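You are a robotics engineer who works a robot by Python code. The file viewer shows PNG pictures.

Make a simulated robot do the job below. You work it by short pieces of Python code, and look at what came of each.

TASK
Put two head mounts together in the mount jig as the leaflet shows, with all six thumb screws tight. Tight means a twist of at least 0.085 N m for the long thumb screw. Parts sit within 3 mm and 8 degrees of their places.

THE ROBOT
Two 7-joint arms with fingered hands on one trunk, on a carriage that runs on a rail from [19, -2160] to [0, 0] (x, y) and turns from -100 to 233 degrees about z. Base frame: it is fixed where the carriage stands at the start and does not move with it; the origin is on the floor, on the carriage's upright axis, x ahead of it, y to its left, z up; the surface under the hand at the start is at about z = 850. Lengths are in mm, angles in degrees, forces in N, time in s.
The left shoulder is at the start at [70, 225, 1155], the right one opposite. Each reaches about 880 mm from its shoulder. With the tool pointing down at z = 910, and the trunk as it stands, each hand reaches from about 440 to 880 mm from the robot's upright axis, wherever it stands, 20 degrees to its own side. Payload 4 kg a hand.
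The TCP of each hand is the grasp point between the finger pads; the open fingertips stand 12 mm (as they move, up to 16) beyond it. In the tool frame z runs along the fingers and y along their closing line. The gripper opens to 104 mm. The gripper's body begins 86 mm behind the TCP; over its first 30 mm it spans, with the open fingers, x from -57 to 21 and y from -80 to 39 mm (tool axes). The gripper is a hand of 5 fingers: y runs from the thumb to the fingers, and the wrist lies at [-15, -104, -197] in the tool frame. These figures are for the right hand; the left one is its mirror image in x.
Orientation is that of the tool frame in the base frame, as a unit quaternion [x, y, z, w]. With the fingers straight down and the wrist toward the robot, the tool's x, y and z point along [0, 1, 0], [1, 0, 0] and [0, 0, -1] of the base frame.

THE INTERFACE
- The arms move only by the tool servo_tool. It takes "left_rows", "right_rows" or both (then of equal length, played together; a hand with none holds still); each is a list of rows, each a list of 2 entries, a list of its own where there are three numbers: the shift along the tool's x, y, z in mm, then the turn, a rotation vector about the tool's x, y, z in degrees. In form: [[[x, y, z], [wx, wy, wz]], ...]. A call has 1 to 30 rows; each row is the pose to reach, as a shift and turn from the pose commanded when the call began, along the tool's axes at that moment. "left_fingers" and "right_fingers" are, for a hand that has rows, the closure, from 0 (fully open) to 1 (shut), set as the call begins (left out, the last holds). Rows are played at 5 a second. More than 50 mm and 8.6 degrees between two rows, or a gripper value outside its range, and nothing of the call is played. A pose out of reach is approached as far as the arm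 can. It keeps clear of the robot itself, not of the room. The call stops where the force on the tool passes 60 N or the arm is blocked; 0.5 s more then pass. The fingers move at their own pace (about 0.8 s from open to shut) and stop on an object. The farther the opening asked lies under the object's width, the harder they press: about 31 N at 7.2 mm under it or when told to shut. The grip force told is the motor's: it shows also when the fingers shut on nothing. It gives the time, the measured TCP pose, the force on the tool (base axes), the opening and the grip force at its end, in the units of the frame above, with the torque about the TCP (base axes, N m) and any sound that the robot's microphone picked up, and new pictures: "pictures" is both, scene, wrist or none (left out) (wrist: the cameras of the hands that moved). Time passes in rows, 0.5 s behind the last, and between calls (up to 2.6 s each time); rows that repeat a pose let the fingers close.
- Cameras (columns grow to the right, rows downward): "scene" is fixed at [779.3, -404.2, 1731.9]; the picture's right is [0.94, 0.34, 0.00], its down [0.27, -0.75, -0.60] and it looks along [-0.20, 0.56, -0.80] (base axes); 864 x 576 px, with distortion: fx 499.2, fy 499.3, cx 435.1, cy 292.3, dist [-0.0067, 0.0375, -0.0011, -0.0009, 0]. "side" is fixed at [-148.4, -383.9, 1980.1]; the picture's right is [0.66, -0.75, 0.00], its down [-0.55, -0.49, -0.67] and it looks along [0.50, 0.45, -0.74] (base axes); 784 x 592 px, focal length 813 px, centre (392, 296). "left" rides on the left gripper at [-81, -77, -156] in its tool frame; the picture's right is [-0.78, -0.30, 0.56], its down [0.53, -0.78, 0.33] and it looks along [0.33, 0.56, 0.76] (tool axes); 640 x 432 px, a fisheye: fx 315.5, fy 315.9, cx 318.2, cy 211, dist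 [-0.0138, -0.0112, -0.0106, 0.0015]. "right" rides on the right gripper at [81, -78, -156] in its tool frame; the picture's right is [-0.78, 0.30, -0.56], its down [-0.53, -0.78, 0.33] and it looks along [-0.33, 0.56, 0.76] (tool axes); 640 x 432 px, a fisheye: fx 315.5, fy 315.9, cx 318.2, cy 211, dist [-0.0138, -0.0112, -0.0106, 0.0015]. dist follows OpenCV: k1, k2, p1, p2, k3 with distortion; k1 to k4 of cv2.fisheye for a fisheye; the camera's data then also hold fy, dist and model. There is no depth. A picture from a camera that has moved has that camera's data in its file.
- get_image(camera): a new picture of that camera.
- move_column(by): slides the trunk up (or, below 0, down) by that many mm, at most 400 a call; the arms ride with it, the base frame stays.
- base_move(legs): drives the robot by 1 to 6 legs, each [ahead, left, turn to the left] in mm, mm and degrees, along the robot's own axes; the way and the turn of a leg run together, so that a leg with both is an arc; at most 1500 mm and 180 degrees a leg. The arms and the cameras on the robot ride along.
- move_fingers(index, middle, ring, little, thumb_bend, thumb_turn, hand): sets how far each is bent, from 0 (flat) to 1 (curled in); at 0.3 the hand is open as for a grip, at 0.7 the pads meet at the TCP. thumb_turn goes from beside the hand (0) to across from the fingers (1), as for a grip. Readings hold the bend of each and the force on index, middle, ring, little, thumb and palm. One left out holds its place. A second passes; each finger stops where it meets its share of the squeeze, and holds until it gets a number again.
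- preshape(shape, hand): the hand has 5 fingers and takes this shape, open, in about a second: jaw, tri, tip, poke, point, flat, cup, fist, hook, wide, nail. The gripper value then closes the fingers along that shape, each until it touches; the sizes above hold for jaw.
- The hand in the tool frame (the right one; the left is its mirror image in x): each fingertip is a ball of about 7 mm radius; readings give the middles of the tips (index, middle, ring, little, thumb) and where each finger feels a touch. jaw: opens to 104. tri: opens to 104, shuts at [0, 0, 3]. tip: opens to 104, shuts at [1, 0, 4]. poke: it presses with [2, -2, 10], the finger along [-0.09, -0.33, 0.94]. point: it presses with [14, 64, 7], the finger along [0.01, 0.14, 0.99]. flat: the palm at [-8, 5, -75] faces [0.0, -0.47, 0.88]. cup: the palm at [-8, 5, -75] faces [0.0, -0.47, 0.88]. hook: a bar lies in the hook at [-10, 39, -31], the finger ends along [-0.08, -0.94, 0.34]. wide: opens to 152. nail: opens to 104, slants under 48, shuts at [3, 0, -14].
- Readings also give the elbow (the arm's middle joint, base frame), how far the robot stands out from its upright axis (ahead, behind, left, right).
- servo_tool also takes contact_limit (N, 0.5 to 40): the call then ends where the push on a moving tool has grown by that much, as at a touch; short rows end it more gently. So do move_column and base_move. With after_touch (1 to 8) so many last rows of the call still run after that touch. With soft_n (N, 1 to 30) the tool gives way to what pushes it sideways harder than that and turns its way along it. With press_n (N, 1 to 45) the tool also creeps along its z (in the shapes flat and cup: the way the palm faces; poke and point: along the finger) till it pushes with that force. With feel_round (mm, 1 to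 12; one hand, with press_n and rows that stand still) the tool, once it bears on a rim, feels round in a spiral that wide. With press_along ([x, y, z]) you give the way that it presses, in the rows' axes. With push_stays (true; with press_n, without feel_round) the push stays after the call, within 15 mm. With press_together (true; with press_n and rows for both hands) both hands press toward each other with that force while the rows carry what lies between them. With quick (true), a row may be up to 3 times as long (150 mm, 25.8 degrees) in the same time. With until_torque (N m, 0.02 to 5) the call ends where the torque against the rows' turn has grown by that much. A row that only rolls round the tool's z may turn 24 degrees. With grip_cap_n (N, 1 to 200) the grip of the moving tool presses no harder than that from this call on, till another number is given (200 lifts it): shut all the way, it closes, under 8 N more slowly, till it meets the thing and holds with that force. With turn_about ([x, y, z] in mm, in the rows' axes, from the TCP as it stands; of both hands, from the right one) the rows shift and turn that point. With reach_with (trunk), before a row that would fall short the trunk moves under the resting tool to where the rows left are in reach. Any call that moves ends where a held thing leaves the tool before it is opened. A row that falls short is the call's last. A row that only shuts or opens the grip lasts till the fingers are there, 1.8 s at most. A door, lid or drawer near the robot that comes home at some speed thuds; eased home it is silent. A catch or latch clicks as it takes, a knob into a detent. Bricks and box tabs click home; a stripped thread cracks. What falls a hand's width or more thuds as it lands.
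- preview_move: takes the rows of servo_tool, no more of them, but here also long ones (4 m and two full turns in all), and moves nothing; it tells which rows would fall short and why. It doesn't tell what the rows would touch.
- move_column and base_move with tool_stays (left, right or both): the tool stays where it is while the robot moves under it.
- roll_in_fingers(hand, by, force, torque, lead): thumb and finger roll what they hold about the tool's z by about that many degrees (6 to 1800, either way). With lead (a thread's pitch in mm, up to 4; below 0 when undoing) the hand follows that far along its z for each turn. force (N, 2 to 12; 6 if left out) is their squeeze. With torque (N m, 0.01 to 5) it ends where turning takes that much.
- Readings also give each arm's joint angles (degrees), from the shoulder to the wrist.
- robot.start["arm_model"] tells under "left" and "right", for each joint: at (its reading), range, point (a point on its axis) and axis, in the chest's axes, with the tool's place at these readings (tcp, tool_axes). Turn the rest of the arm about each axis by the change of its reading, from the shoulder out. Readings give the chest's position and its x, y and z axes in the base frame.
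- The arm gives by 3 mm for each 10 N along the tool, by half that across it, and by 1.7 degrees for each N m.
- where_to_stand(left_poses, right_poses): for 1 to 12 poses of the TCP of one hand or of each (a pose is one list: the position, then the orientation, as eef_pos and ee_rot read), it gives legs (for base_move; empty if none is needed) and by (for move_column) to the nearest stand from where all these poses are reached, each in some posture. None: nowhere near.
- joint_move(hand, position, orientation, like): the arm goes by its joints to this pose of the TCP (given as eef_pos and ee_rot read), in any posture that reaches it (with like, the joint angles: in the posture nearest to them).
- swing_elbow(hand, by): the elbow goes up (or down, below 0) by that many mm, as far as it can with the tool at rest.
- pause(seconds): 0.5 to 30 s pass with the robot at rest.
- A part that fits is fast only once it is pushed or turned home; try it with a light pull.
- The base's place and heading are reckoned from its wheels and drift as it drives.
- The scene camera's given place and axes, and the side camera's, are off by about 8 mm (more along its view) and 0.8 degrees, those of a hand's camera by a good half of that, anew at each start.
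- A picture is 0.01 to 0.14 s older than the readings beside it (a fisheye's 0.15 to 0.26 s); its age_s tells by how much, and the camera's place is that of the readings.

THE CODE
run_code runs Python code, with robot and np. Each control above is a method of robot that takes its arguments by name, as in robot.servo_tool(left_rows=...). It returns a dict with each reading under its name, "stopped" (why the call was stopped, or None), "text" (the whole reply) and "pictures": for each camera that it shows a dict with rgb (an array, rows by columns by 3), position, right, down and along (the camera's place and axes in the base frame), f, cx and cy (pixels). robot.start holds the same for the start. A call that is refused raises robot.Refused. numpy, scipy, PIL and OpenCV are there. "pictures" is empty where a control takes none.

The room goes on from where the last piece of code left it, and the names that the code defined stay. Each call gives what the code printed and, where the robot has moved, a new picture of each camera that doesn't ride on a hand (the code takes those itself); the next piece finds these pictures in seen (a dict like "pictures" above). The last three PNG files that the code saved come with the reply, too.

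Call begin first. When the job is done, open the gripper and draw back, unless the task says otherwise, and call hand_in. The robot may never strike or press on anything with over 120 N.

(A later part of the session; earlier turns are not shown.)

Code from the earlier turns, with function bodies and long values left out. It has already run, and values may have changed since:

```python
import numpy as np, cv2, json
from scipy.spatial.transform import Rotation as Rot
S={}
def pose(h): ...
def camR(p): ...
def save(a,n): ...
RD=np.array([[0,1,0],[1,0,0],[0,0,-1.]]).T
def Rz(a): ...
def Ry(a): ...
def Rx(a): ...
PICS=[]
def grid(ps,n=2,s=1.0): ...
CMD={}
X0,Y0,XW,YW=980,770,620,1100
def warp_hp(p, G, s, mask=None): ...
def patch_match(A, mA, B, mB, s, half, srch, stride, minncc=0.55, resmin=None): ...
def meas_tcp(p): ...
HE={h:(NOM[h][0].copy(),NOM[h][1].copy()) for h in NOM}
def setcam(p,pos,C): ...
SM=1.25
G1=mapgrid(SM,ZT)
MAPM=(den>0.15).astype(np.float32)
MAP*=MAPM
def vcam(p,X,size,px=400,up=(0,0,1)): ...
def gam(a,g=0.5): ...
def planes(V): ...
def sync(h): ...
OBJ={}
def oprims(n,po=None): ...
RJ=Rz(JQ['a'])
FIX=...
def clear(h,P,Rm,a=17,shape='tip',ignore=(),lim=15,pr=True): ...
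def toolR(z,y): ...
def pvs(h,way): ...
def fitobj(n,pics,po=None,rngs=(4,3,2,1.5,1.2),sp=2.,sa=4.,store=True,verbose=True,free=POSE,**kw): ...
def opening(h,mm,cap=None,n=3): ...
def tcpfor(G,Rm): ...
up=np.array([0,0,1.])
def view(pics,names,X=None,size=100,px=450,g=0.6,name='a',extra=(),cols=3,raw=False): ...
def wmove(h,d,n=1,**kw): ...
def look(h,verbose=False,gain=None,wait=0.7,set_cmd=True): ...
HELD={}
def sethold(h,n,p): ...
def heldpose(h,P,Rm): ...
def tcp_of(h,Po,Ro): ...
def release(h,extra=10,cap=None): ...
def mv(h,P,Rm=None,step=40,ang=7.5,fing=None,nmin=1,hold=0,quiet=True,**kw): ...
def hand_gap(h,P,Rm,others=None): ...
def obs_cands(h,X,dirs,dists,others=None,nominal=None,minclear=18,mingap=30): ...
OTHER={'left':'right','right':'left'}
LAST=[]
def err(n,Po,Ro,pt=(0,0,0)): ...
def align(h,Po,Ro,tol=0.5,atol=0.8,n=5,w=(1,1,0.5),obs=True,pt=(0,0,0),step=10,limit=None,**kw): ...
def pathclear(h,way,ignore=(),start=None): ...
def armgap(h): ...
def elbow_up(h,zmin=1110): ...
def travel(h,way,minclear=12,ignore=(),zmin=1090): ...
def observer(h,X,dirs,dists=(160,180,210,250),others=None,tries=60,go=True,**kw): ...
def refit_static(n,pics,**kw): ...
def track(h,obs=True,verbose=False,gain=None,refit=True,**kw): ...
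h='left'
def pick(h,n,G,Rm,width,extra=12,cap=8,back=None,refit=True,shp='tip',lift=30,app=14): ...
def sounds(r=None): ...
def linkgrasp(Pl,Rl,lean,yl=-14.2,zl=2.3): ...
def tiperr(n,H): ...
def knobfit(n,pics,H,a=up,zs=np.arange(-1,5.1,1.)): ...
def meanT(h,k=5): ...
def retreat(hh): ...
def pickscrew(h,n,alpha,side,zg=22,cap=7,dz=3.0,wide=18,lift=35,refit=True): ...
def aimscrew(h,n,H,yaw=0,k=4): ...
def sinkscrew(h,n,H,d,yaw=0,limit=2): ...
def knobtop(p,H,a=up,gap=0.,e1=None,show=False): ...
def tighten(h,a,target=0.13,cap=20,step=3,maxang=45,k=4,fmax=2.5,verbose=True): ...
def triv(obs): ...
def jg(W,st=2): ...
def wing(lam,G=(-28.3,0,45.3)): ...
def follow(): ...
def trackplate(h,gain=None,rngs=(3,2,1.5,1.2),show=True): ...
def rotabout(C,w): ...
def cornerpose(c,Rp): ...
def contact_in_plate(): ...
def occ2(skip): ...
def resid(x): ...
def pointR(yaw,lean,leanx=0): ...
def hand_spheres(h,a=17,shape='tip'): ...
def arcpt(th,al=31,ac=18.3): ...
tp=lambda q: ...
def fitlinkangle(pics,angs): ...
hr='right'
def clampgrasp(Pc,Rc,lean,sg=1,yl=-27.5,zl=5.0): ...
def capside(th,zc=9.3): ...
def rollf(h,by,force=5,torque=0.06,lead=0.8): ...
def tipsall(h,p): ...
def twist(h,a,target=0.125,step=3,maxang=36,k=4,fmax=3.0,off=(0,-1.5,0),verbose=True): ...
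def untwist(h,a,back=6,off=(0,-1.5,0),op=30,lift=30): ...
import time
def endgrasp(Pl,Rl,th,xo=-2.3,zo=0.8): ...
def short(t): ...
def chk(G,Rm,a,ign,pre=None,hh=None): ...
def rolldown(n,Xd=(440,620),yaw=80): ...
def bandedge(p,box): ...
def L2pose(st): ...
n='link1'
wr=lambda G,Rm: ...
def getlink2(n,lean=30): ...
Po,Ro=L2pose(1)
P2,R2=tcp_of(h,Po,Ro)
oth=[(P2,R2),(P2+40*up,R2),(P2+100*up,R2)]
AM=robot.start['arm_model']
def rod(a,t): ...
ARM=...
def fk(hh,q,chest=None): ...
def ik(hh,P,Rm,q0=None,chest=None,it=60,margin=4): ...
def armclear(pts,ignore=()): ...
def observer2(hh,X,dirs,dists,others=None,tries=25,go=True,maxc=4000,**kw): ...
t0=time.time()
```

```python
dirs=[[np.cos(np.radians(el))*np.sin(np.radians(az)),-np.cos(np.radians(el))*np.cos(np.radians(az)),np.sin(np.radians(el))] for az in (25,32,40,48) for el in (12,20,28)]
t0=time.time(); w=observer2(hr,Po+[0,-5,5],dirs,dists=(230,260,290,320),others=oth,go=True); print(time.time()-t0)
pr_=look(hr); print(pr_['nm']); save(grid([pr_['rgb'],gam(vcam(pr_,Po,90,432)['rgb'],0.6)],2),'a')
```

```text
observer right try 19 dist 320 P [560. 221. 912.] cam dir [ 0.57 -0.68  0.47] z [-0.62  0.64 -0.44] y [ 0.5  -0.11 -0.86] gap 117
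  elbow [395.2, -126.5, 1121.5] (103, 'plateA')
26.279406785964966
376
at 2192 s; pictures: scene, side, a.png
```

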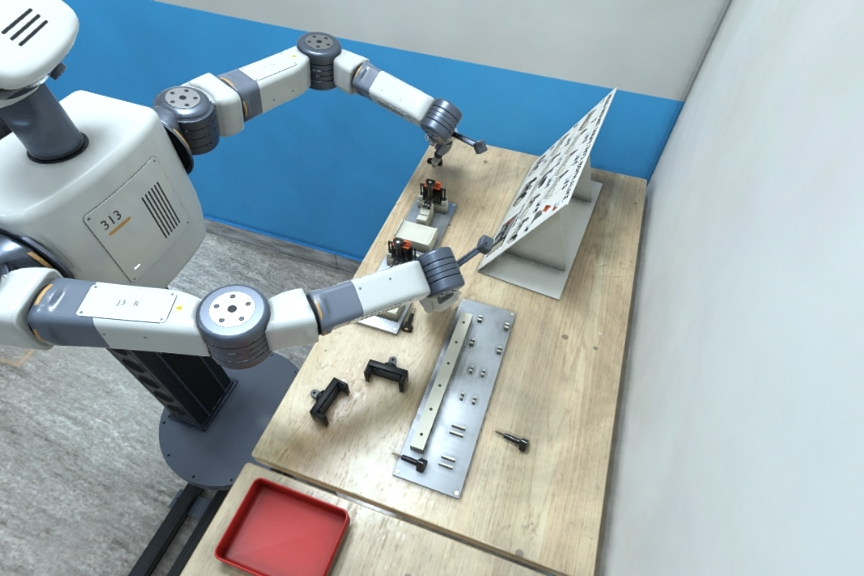

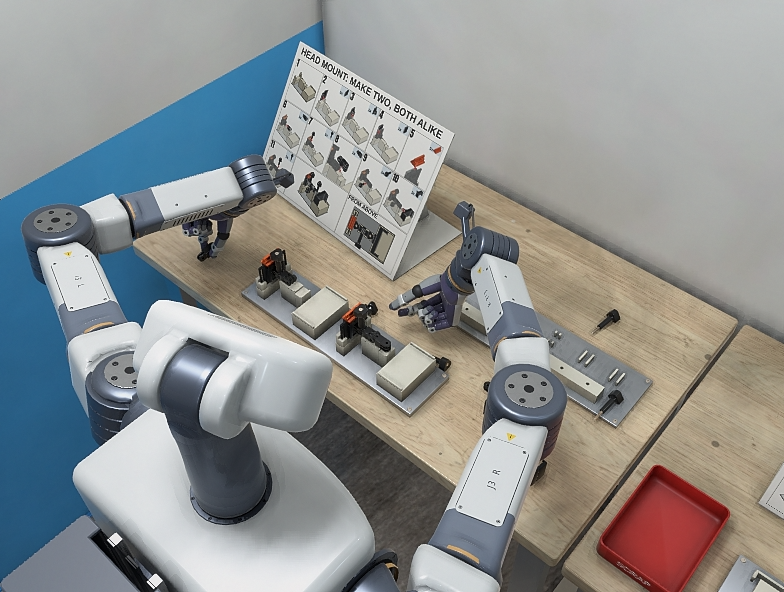

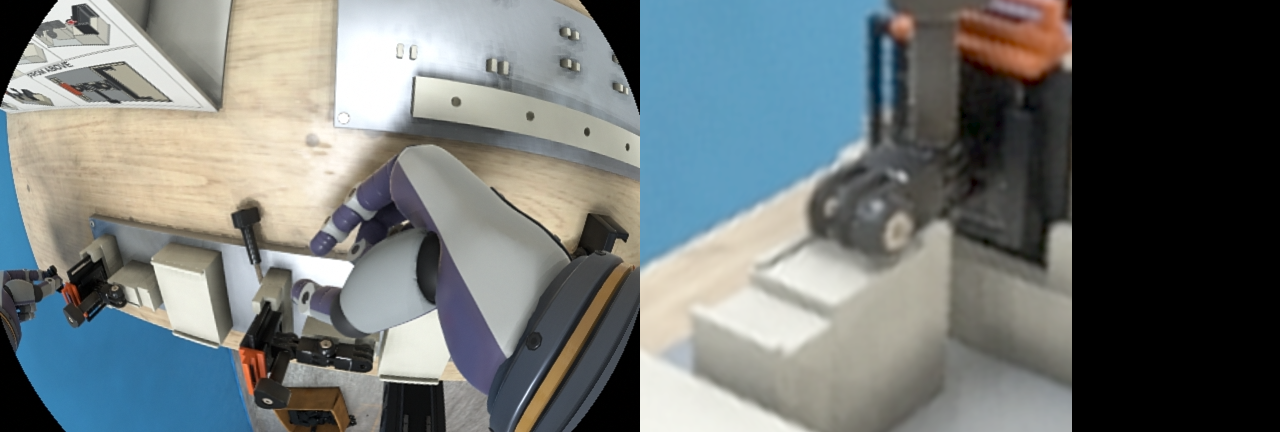

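```python
travel(h,[(CMD[h][0]*[1,1,0]+[0,0,1030],CMD[h][1]),(np.array([470,480,1030.]),Rz(30)@R2),(P2*[1,1,0]+[0,0,1010],R2),(P2+45*up,R2)])
p=track(h,verbose=True,gain=1); refit_static('link0',LAST,occ=FIX['jig']+oprims(n)); print(S[h+'_finger forces'])
Po,Ro=L2pose(1); print(jg(Po,1),Rot.from_matrix(RJ.T@OBJ['link0'][1]).as_rotvec(degrees=True),err(n,Po,Ro))
view(LAST,[n,'link0'],X=Po+[0,-5,20],size=100,px=480,raw=True,cols=2)
```

```text
at [483. 394. 961.] elbow [174.0, 549.2, 1176.6] clear (28.5, 'screw3', 'indextip') arm (120, 'screw2')
  fit link1 n 109 med 0.23 d [-0.68 -1.17  0.57] da [-1.6 -1.4  1. ] sd [0.23 0.2  0.22 0.91 1.32 1.03]
  fit link0 n 182 med 0.26 d [-0.08 -0.19  0.  ] da [-0.   0.4 -0. ] sd [0.15 0.2  0.18 0.75 0.84 0.62]
[7.8, 0.0, 0.1, 0.0, 7.7, 0.1]
[ -0.1 -45.4 911.7] [0.319 0.464 0.863] (array([-2.613,  0.186, 44.516]), array([-1.861, -1.89 ,  0.738]))
at 2199 s; pictures: scene, side, a.png
```

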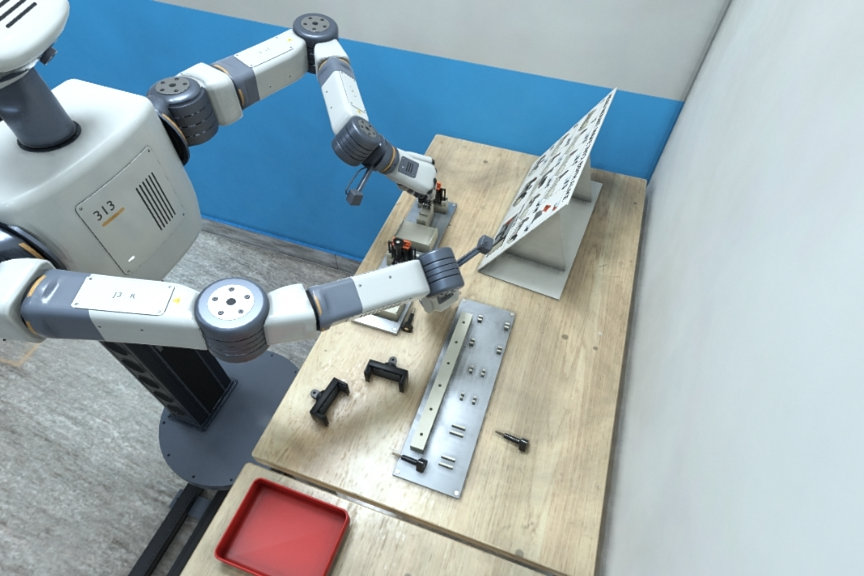

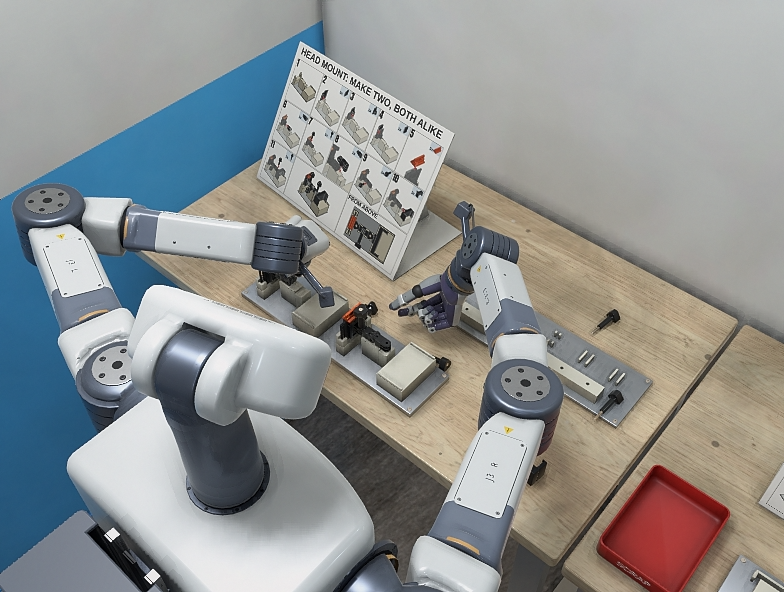

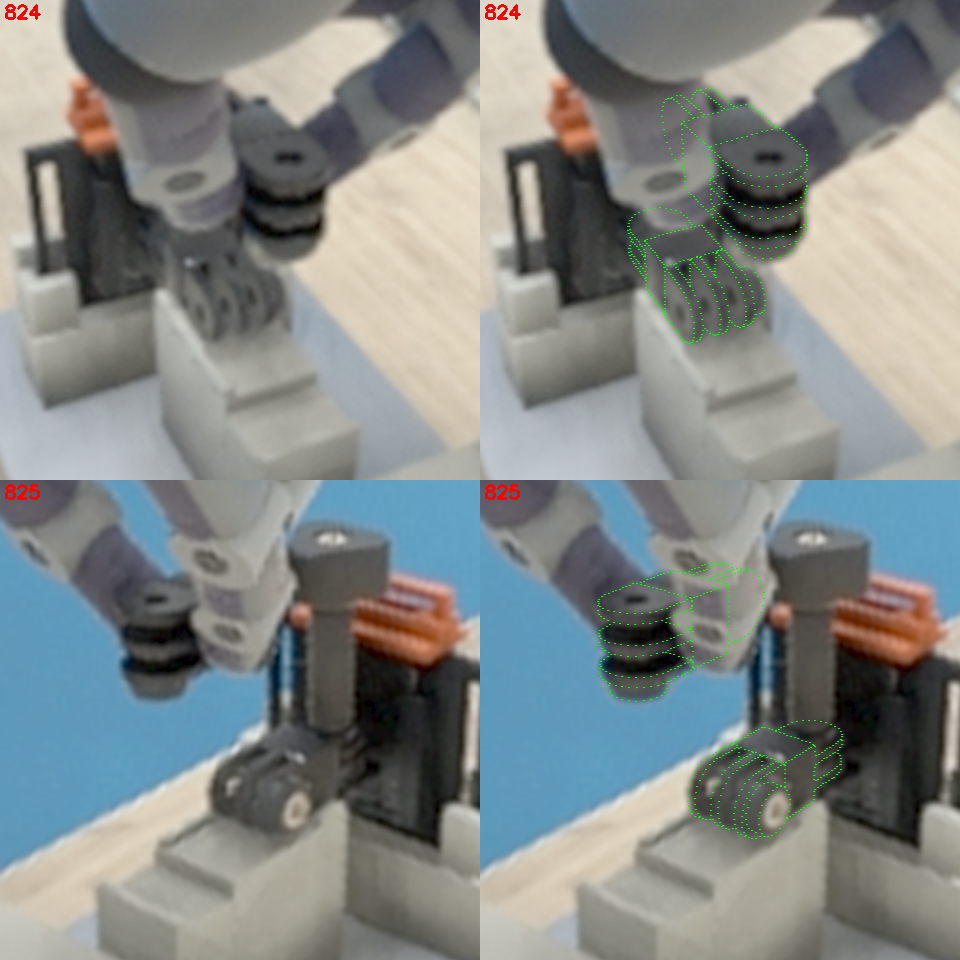

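```python
def rebase(q,A,B):
    # move picture q rigidly so that hand pose A becomes B
    Q=B[1]@A[1].T; t=B[0]-Q@A[0]; o={k:v for k,v in q.items() if not k.startswith('g_')}
    o['position']=Q@q['position']+t
    for k in('right','down','along'): o[k]=Q@q[k]
    o['hands']={k:(Q@v[0]+t,Q@v[1])+tuple(v[2:]) for k,v in q['hands'].items()}
    return o
def snap2(h):
    p=look(h,gain=1); q=look(OTHER[h],wait=0.5); q['hands'][h]=p['hands'][h]; return p,q
def multifit(h,shots,own=1,**kw):
    n=HELD[h][0]; pl=shots[-1][0]; B=(pl['Pt'],pl['Rt']); pics=[]
    for i,(p,q) in enumerate(shots):
        A=(p['Pt'],p['Rt']); pics.append(rebase(q,A,B))
        if i>=len(shots)-own: pics.append(rebase(p,A,B))
    OBJ[n]=heldpose(h,*B); kw.setdefault('rngs',(2.5,1.5,1.2,1.2)); fitobj(n,pics,sp=1.,sa=3.,**kw); sethold(h,n,pl); return pics
shots=[tuple(LAST)]
Pc0,Rc0=CMD[h]
for Pq,yaw in (([520,370,1000],-45),([520,370,1000],-90)):
    Rq=Rz(yaw)@Rx(-15)@R2; print(hand_gap(h,np.array(Pq,float),Rq))
    travel(h,[(CMD[h][0]*[1,1,0]+[0,0,1000],CMD[h][1]),(np.array(Pq,float),Rq)]); shots.append(snap2(h))
pics=multifit(h,shots); print(HELD[h][1],Rot.from_matrix(HELD[h][2]@Ry(-90)@RD).as_rotvec(degrees=True))
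view(pics,[n],size=60,px=400,cols=4,raw=True)
```

```text
133.56269588802616
  at [ 520.  370. 1000.] elbow [136.0, 559.7, 1180.1] clear (27.6, 'screw3', 'indextip') arm (176, 'screw2')
133.96086074743152
  at [ 520.  370. 1000.] elbow [169.1, 551.5, 1178.2] clear (99,) arm (174, 'screw2')
  fit link1 n 289 med 0.28 d [-0.12 -0.1  -0.02] da [ 1.1 -2.1 -0.8] sd [0.09 0.12 0.08 1.22 0.34 0.54]
[14.613 -1.485 12.887] [ -0.252 -29.54    0.652]
at 2206 s; pictures: scene, side, a.png
```

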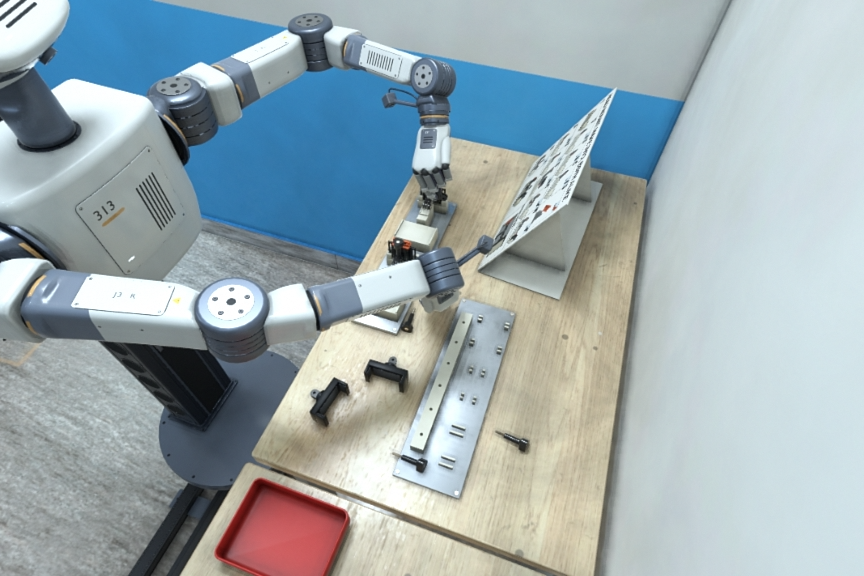

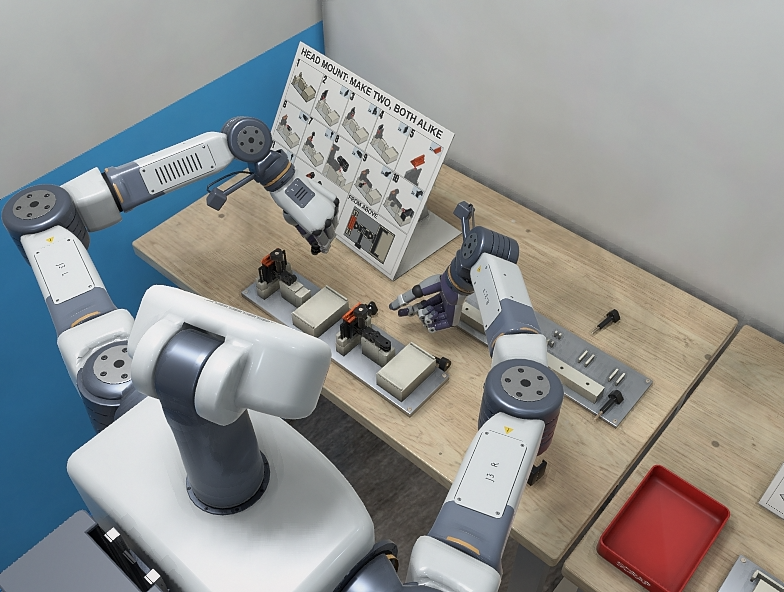

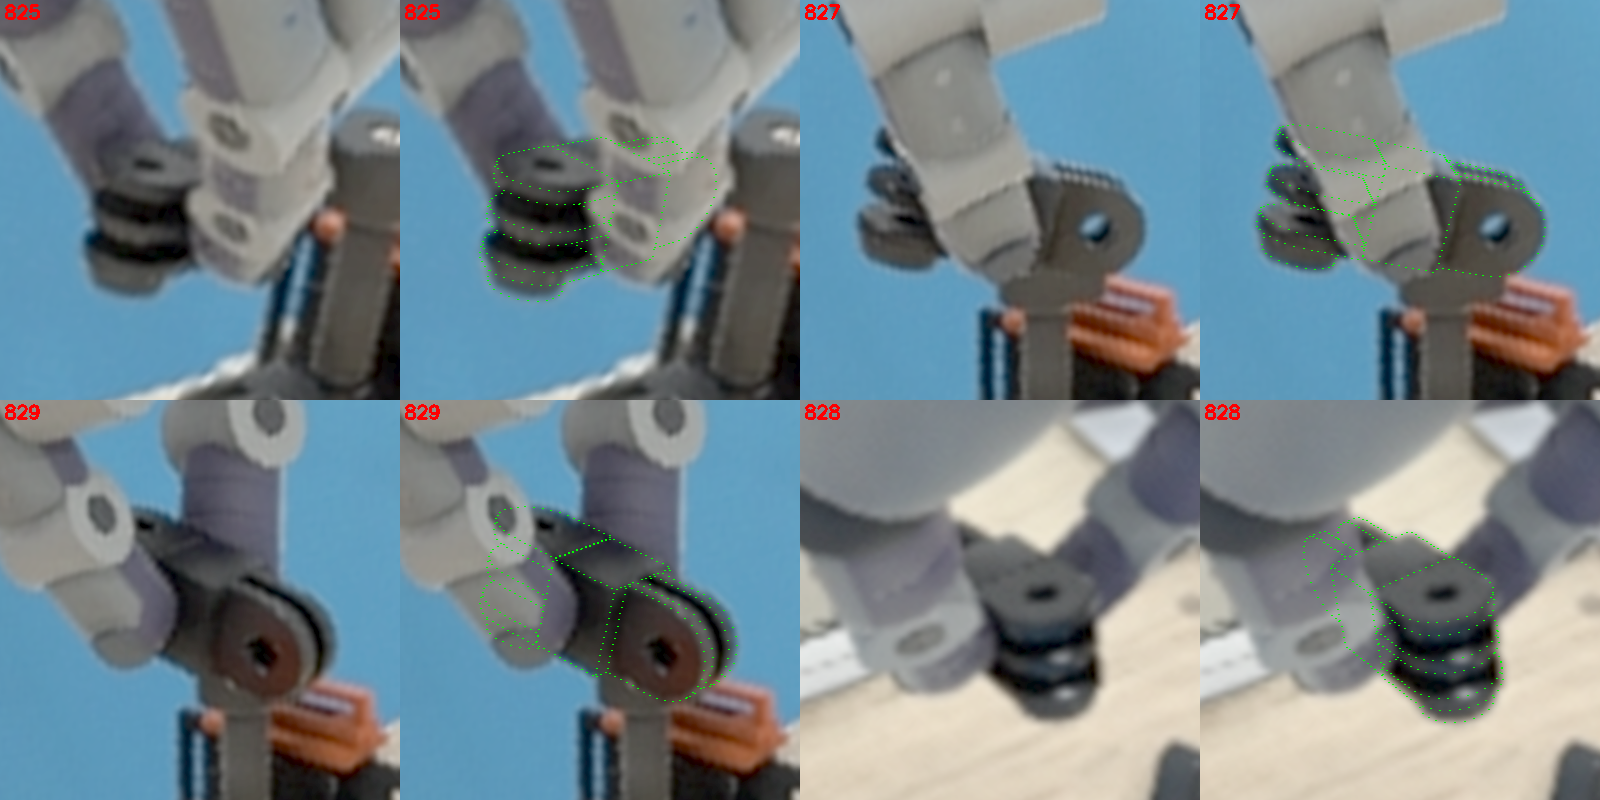

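```python
Ro=RJ@Rz(0.8)@Ry(90); P2,R2=tcp_of(h,Po,Ro)
travel(h,[(P2*[1,1,0]+[0,-10,1000],R2),(P2+30*up,R2)]); look(h,gain=1)
align(h,Po+[0,-0.2,16.5],Ro,tol=0.35,atol=1.0,n=5,w=(1,0.5,0.3),refit=False,obs=False)
P2,R2=tcp_of(h,Po+[0,-0.3,9],Ro); r=mv(h,P2,R2,step=0.8,contact_limit=1.5)
track(h,refit=False,gain=1 if r['stopped'] else None); print(err(n,Po,Ro),meanT(h,4),S[h+'_finger forces'])
view(LAST,[n,'link0'],X=Po+[0,-5,6],size=70,px=480,raw=True,cols=2)
```

```text
at [483. 395. 946.] elbow [173.3, 548.7, 1152.5] clear (17.5, 'link0', 'indextip') arm (105, 'link1')
  align 0 e [-0.51 -0.17  0.54] ea [-0.  -0.   0.1] F [0.1, 0.5, -0.5]
  align 1 e [-0.56 -0.09  0.63] ea [-0.  -0.1  0.1] F [-0.2, 0.3, -0.2]
  align 2 e [-0.33 -0.86  0.13] ea [ 0.2  0.3 -0.2] F [1.2, 0.2, -0.7]
  align 3 e [0.3  0.42 0.09] ea [ 0.1  0.3 -0.2] F [0.3, -0.2, 0.0]
(array([0.855, 0.073, 8.929]), array([-0.017, -0.117, -0.138])) (array([0.003, 0.005, 0.007]), array([ 0.25 , -0.275,  0.025])) [7.7, 0.0, 0.0, 0.0, 7.7, 0.0]
at 2221 s; pictures: scene, side, a.png
```

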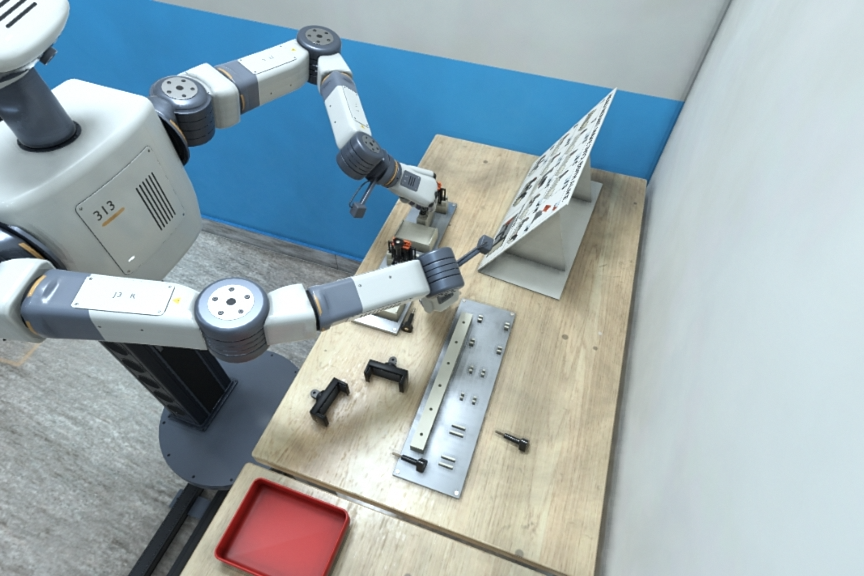

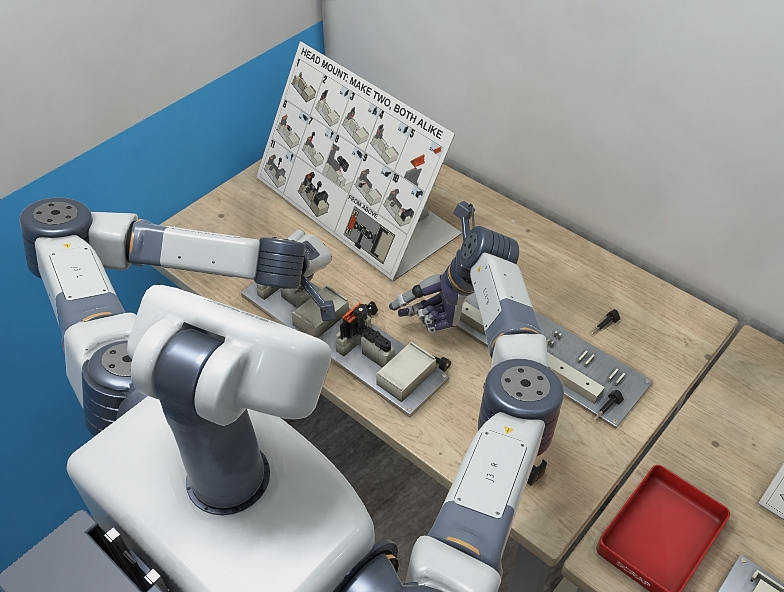

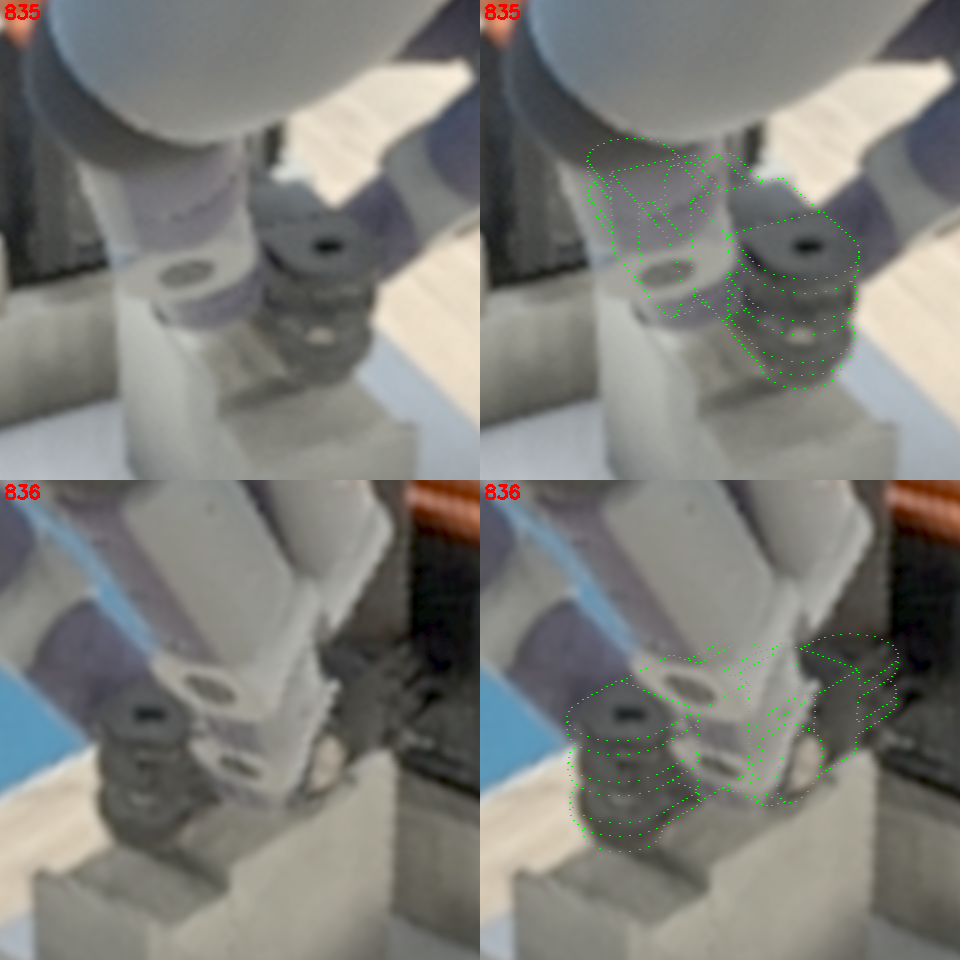

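```python
P2,R2=tcp_of(h,Po+[0,-0.1,2.0],Ro); r=mv(h,P2,R2,step=0.8,contact_limit=1.5)
track(h,refit=False,obs=False,gain=1 if r['stopped'] else None); print(err(n,Po,Ro),meanT(h,4),S[h+'_finger forces'])
if not r['stopped']:
    P2,R2=tcp_of(h,Po+[0,0,-1.5],Ro); r=mv(h,P2,R2,step=0.5,contact_limit=1.2)
    track(h,refit=False,gain=1); e,ea=err(n,Po,Ro); print(e,ea,meanT(h,4),S[h+'_finger forces'])
    if abs(e[2])<1.3:
        release(h,10); wmove(h,[0,-3,10],3); wmove(h,[0,-8,30],3); opening(h,50)
        p=look(h,gain=1); pr_=look(hr); LAST[:]=[p,pr_]
        refit_static(n,[p,pr_],occ=FIX['jig']+oprims('link0')); refit_static('link0',[p,pr_],occ=FIX['jig']+oprims(n)); Po,Ro=L2pose(1); print(jg(Po,1),jg(OBJ[n][0],1),err(n,Po,Ro))
view(LAST,[n,'link0'],X=Po+[0,-5,2],size=70,px=480,raw=True,cols=2)
```

```text
(array([-0.112, -0.234,  1.805]), array([-0.007, -0.112, -0.151])) (array([ 0.002, -0.005, -0.015]), array([ 0.275, -0.4  , -0.325])) [8.4, 0.0, 0.0, 0.0, 8.1, 0.0]
  [resync] err 2.5 mm 0.3 deg pos [483.6 393.6 916.4] F [1.6, -0.8, 0.9] T [0.03, 0.0, 0.01] stopped in row 7 (left hand): the force on the tool changed by as much as was asked; the commanded p
[-0.003 -0.216  0.37 ] [ 0.006 -0.125  0.328] (array([ 0.01 , -0.002,  0.005]), array([ 0.725, -0.5  ,  0.15 ])) [8.0, 0.0, 0.0, 0.0, 7.8, 0.1]
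  fit link1 n 226 med 0.22 d [-0.65  0.53 -0.38] da [-0.5 -0.2 -0.3] sd [0.13 0.16 0.14 0.63 0.75 0.62]
  fit link0 n 111 med 0.19 d [-0.42 -0.05 -0.09] da [ 0.1 -0.3 -0.3] sd [0.15 0.34 0.18 0.77 0.9  0.72]
[ -0.5 -45.4 911.5] [ -0.6 -45.  911.5] (array([-0.079,  0.373, -0.006]), array([-0.926, -0.484,  0.202]))
at 2238 s; pictures: scene, side, a.png
```

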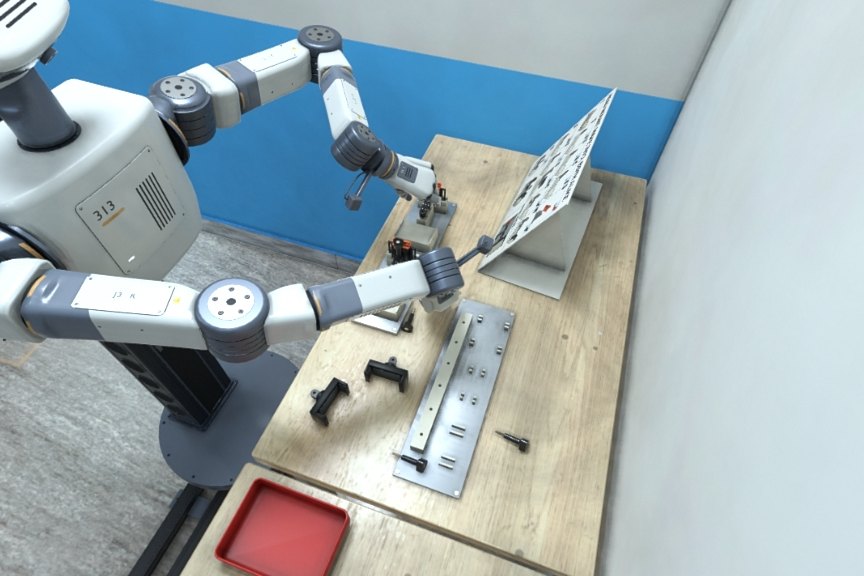

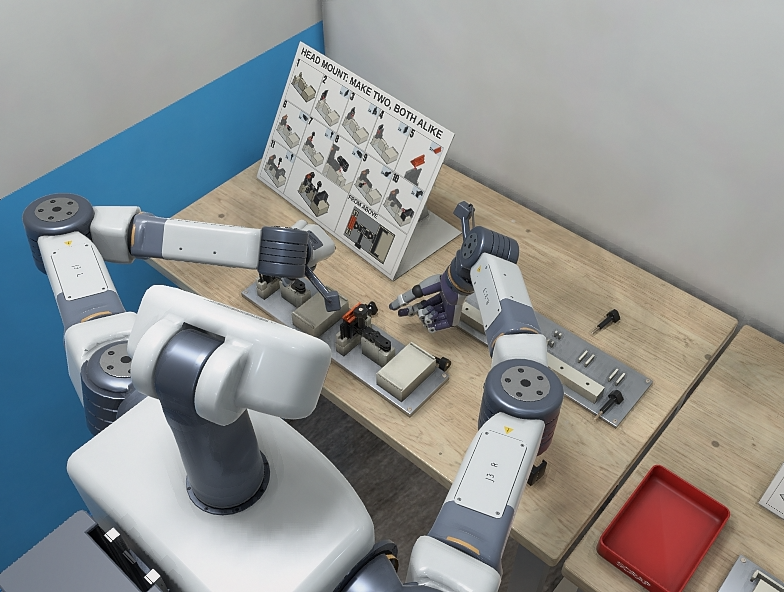

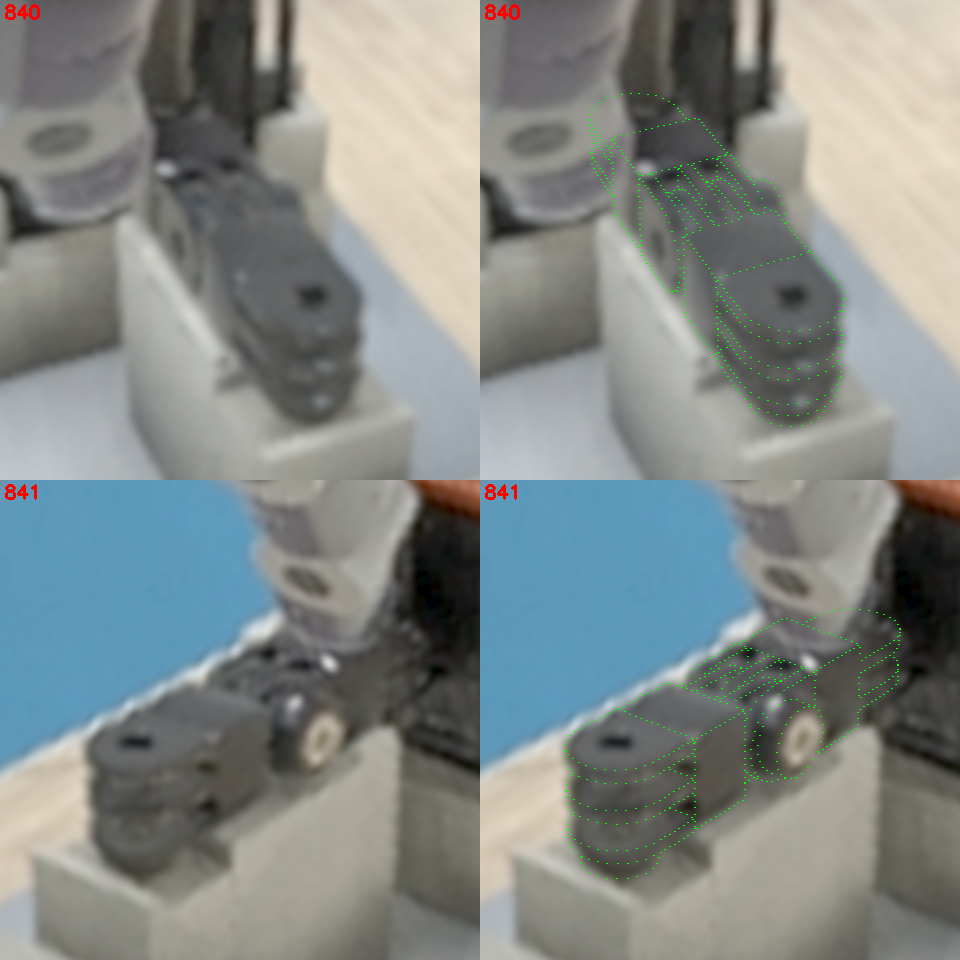

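```python
EX=RJ[:,0].copy()
def Rh(phi,pitch=0): return RJ@Ry(pitch)@toolR([1,0,0],Rx(phi)@[0,0,-1.])
def HH(st):
    Pa,Ra=OBJ['link0' if st==1 else 'link2']; return Pa+Ra@[-7.4,-28,0]
def ikh(hh,P,Rm,head=0,cz=1155,seeds=None):
    Q=Rz(-head); best=[]
    for q0 in seeds:
        q,ne,pts=ik(hh,Q@P,Q@Rm,q0,chest=[0,0,cz],it=80)
        if ne<1.5: best.append((q,pts))
    return best
def selfgap(pts,cz):
    # forearm to a rough trunk box (chest frame)
    X=np.array([pts[3]*(1-t)+pts[5]*t for t in np.linspace(0,1,6)])-[0,0,cz]
    d1=np.linalg.norm(np.maximum(np.abs(X-[10,0,-50])-[130,160,170],0),axis=1); d2=np.linalg.norm(np.maximum(np.abs(X-[-20,0,-600])-[70,80,500],0),axis=1)
    return min(d1.min(),d2.min())-50
SEEDL=[[90,88,-90,116,70,-60,30],[30,84,22,113,90,-106,22],[40,80,-70,130,40,-60,-60],[20,60,-60,130,0,-40,-100],[0,50,-30,130,-60,40,0],[-20,40,-20,120,60,-30,-90]]
for st in (1,2):
    K=HH(st)-EX*(37.5+3.3); print('station',st,np.round(K))
    for phi in range(-150,181,30):
        Rm=Rh(phi); P=tcpfor(K,Rm); c=clear(h,P,Rm,24,pr=False,lim=30); c2=clear(h,P,Rm,24,'tri',pr=False,lim=30); o=[]
        for head in (0,20,35):
            b=ikh(h,P,Rm,head,seeds=SEEDL); b=sorted([(selfgap(pts,1155),q,pts) for q,pts in b],key=lambda x:-x[0])
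            o.append('%d:%s'%(head,'-' if not b else '%.0f e%s'%(b[0][0],np.round(Rz(head)@b[0][2][3]).astype(int).tolist())))
        print(phi,c[:1],c2[:1],o)
```

```text
station 1 [433. 413. 912.]
-150 [(-1.4, 'table', 'thumb')] [(-1.4, 'table', 'thumb')] ['0:294 e[114, 560, 1115]', '20:274 e[75, 560, 1096]', '35:247 e[-39, 523, 995]']
-120 [(8.1, 'jig', 'thumbtip')] [(8.1, 'jig', 'thumbtip')] ['0:315 e[66, 565, 1142]', '20:293 e[27, 571, 1112]', '35:274 e[-32, 547, 1052]']
-90 [(6.1, 'jig', 'thumbtip')] [(6.1, 'jig', 'thumbtip')] ['0:317 e[87, 561, 1210]', '20:289 e[-51, 564, 1073]', '35:286 e[-6, 558, 1139]']
-60 [(9.2, 'jig', 'index')] [(8.1, 'jig', 'middle')] ['0:297 e[-42, 546, 1137]', '20:278 e[-41, 574, 1127]', '35:277 e[0, 556, 1190]']
-30 [(11.5, 'jig', 'index')] [(6.9, 'jig', 'index')] ['0:255 e[-21, 552, 1179]', '20:246 e[-24, 576, 1158]', '35:253 e[-2, 554, 1204]']
0 [(7.5, 'jig', 'index')] [(7.5, 'jig', 'index')] ['0:204 e[-54, 531, 1071]', '20:202 e[-37, 563, 1066]', '35:214 e[-49, 547, 1049]']
30 [(7.9, 'table', 'little')] [(7.9, 'table', 'little')] ['0:-', '20:165 e[6, 563, 1063]', '35:186 e[-18, 541, 1042]']
60 [(0.9, 'table', 'little')] [(0.9, 'table', 'little')] ['0:129 e[107, 561, 1112]', '20:144 e[51, 556, 1057]', '35:173 e[23, 535, 1051]']
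90 [(6.5, 'table', 'little')] [(6.5, 'table', 'little')] ['0:128 e[111, 551, 1066]', '20:144 e[106, 544, 1072]', '35:176 e[77, 521, 1078]']
120 [(10.3, 'jig', 'thumb')] [(8.7, 'jig', 'middletip')] ['0:162 e[139, 546, 1063]', '20:172 e[114, 537, 1059]', '35:191 e[86, 512, 1064]']
150 [(2.9, 'table', 'thumb')] [(2.9, 'table', 'thumb')] ['0:211 e[138, 547, 1066]', '20:202 e[47, 540, 1014]', '35:171 e[-66, 451, 901]']
180 [(-6.1, 'table', 'thumb')] [(-6.1, 'table', 'thumb')] ['0:259 e[135, 552, 1086]', '20:243 e[97, 547, 1072]', '35:211 e[-52, 490, 943]']
station 2 [435. 212. 912.]
-150 [(-1.3, 'table', 'thumb')] [(-1.3, 'table', 'thumb')] ['0:133 e[249, 498, 1059]', '20:147 e[124, 514, 1013]', '35:149 e[11, 477, 942]']
-120 [(9.0, 'jig', 'thumbtip')] [(9.0, 'jig', 'thumbtip')] ['0:136 e[19, 517, 988]', '20:152 e[72, 539, 1026]', '35:162 e[1, 504, 975]']
-90 [(7.0, 'jig', 'thumbtip')] [(7.0, 'jig', 'thumbtip')] ['0:131 e[-23, 501, 978]', '20:146 e[55, 552, 1048]', '35:167 e[-6, 517, 993]']
-60 [(8.4, 'jig', 'index')] [(7.2, 'jig', 'middle')] ['0:-', '20:134 e[89, 555, 1093]', '35:169 e[60, 534, 1100]']
-30 [(11.6, 'jig', 'index')] [(6.9, 'jig', 'index')] ['0:-', '20:115 e[150, 535, 1130]', '35:140 e[34, 499, 983]']
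0 [(7.6, 'jig', 'index')] [(7.6, 'jig', 'index')] ['0:-', '20:97 e[131, 498, 992]', '35:114 e[85, 478, 990]']
30 [(6.7, 'table', 'little')] [(6.7, 'table', 'little')] ['0:-', '20:81 e[281, 410, 1170]', '35:86 e[213, 411, 1174]']
60 [(0.9, 'table', 'little')] [(0.9, 'table', 'little')] ['0:25 e[132, 406, 873]', '20:70 e[143, 417, 911]', '35:67 e[93, 398, 913]']
90 [(5.8, 'table', 'little')] [(5.8, 'table', 'little')] ['0:-19 e[-84, 114, 872]', '20:53 e[56, 367, 848]', '35:61 e[21, 340, 848]']
120 [(9.4, 'jig', 'thumb')] [(8.7, 'jig', 'middletip')] ['0:64 e[148, 432, 896]', '20:94 e[144, 426, 920]', '35:84 e[29, 373, 866]']
150 [(3.0, 'table', 'thumb')] [(3.0, 'table', 'thumb')] ['0:96 e[179, 462, 937]', '20:118 e[169, 449, 960]', '35:107 e[33, 409, 889]']
180 [(-6.0, 'table', 'thumb')] [(-6.0, 'table', 'thumb')] ['0:122 e[231, 482, 1000]', '20:137 e[170, 476, 996]', '35:131 e[26, 445, 915]']
at 2238 s; pictures: none, as the robot has not moved
```

```python
opening(h,26)
travel(h,[(CMD[h][0]*[1,1,0]+[0,0,1060],CMD[h][1]),(np.array([540,270,1080.]),Rz(-15)@RD)] if False else [(CMD[h][0]*[1,1,0]+[0,0,1060],CMD[h][1])])
P,Rm=CMD[hr]; way=[(P+[0,-20,110],Rm),(np.array([560,-60,1080.]),Rz(20)@RD),(np.array([520,-300,1080.]),RD)]
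print(pvs(hr,way),pathclear(hr,way))
travel(hr,way)
travel(h,[(np.array([560,200,1080.]),Rz(-20)@RD)])
print(S['left_joint angles'],S['right_joint angles'],S['stands out'])
```

```text
at [ 483.  384. 1060.] elbow [189.7, 544.7, 1178.5] clear (39.4, 'screw3', 'indextip') arm (186, 'screw3')
ok (30.2, 'plateA', 'thumbtip', [559.0, 215.0, 948.0])
  at [ 520. -300. 1080.] elbow [189.7, -539.9, 1235.2] clear (30.2, 'plateA', 'thumbtip') arm (282, 'tray')
  at [ 560.  200. 1080.] elbow [286.1, 486.7, 1165.0] clear (99,) arm (136, 'screw3')
[83.4, 53.3, -64.0, 110.1, 72.2, -80.4, 34.4] [116.3, 70.4, -102.3, 118.8, -104.2, 72.4, -129.2] [609.0, 228.0, 564.0, 2381.0]
at 2248 s; pictures: scene, side
```

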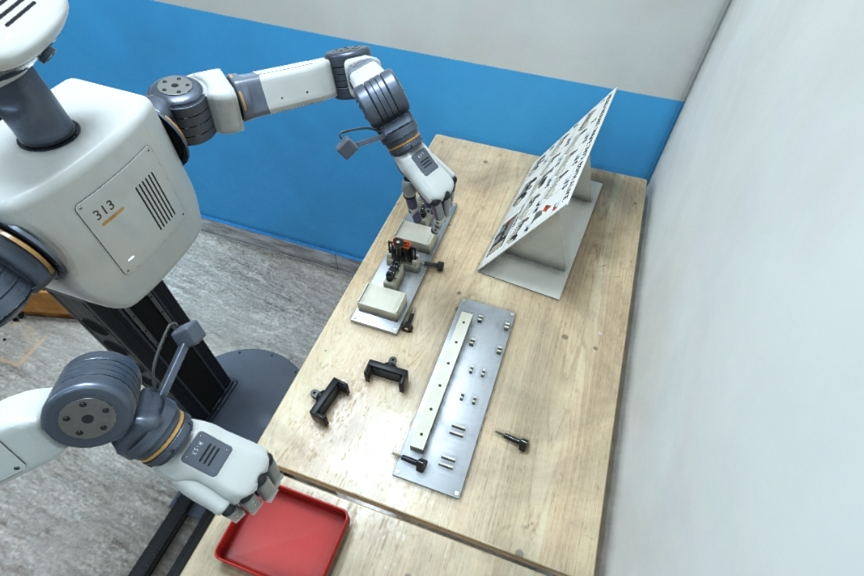

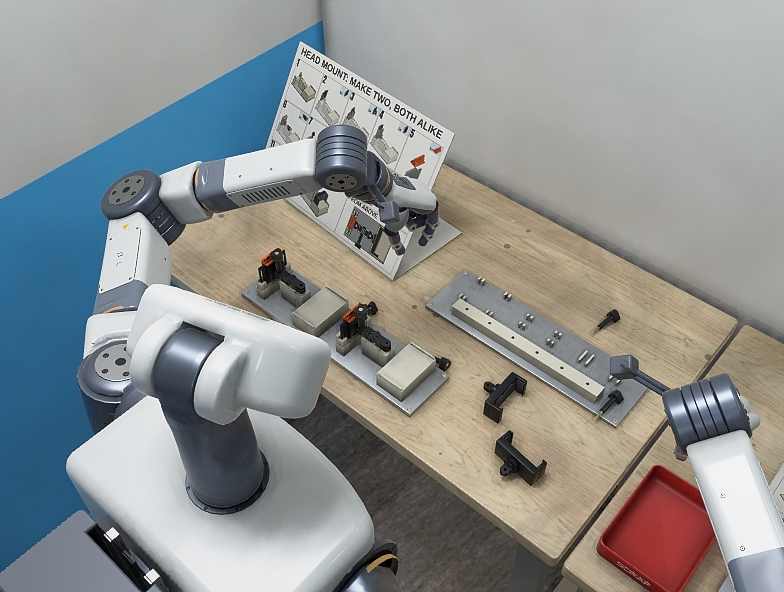

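```python
DD=[np.eye(3),np.zeros(3)]
def upd(r):
    Rd,td=DD
    for k,v in r.items():
        if k in('pictures','text'): continue
        if k.endswith(('_eef_pos','_elbow')) or k=='chest position': v=np.round(Rd@np.array(v,float)+td,2).tolist()
        elif k.endswith('_ee_rot'): v=(Rot.from_matrix(Rd)*Rot.from_quat(v)).as_quat().tolist()
        S[k]=v
    return r
def img(c,tag='',wait=0.7):
    if wait and c in('left','right'): upd(robot.pause(seconds=wait))
    r=robot.get_image(camera=c); p=dict(r['pictures'][c]); p['cam']=c; p['tag']=tag
    if c in('left','right'):
        Rd,td=DD; p['position']=Rd@np.array(p['position'],float)+td
        for k in('right','down','along'): p[k]=Rd@np.array(p[k],float)
        p['P'],p['R']=pose(c); p['tips']=np.array(S[c+'_fingertips']); p['q']=list(S[c+'_joint angles']); p['chest']=list(S['chest position'])
        p['pos0']=p['position'].copy(); p['C0']=Rot.from_matrix(camR(p)).as_matrix(); p['Pm'],p['Rm']=meas_tcp(p); p['cmd']=CMD[c]; p['settled']=bool(wait)
        t,C=HE[c]; setcam(p,p['Pm']+p['Rm']@t,p['Rm']@C)
    p['id']=len(PICS); PICS.append(p); return p
r=upd(robot.base_move(legs=[[0,0,30]])); print(r['stopped'],S['robot x, y, heading'],S['chest position'],S['chest axes'],sounds(r))
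sync('left'); sync('right'); print(CMD['left'][0],CMD['right'][0])
def coarse(p,srch=40):
    c=p['position']; r0=int(max(0,(X0-c[0]-380)*SM)); r1=int(max(0,(X0-c[0]+300)*SM)); c0=int(max(0,(Y0-c[1]-380)*SM)); c1=int(max(0,(Y0-c[1]+380)*SM)); sl=(slice(r0,r1),slice(c0,c1))
    hp,mm,res=warp_hp(p,G1[sl],SM); mm=mm*(res>0.6)
    o=patch_match(hp.astype(np.float32),mm.astype(np.float32),MAP[sl],MAPM[sl],SM,18,srch,18,minncc=0.7)
    q=np.array([x[:4] for x in o]); Xa=np.stack([X0-(q[:,0]+r0)/SM,Y0-(q[:,1]+c0)/SM],1); return Xa,Xa-q[:,2:]/SM
pl=img('left'); pr_=img('right'); ms=[coarse(pl),coarse(pr_)]
for Xa,Xb in ms: print(len(Xa),np.median(Xa,0),np.median(Xb-Xa,0),np.percentile(Xb-Xa,[20,80],axis=0).tolist())
```

```text
None [-0.0, -2.5, 29.7] [-0.2, -2.3, 1179.8] [[0.8711, 0.4911, 0.0001], [-0.4911, 0.8711, 0.0008], [0.0003, -0.0007, 1.0]] []
[ 391.3  447.6 1081.1] [ 599.7   -4.9 1080.4]
38 [408.8 393.2] [-0.584  0.831] [[-0.7304612200917745, 0.45994975157962015], [-0.4697130614323327, 1.18078069652247]]
123 [580.8 -45.2] [-0.074 -0.122] [[-0.16213522147750153, -0.3889635747457703], [0.08002862570024269, 0.040413095073738296]]
at 2252 s; pictures: scene, side
```

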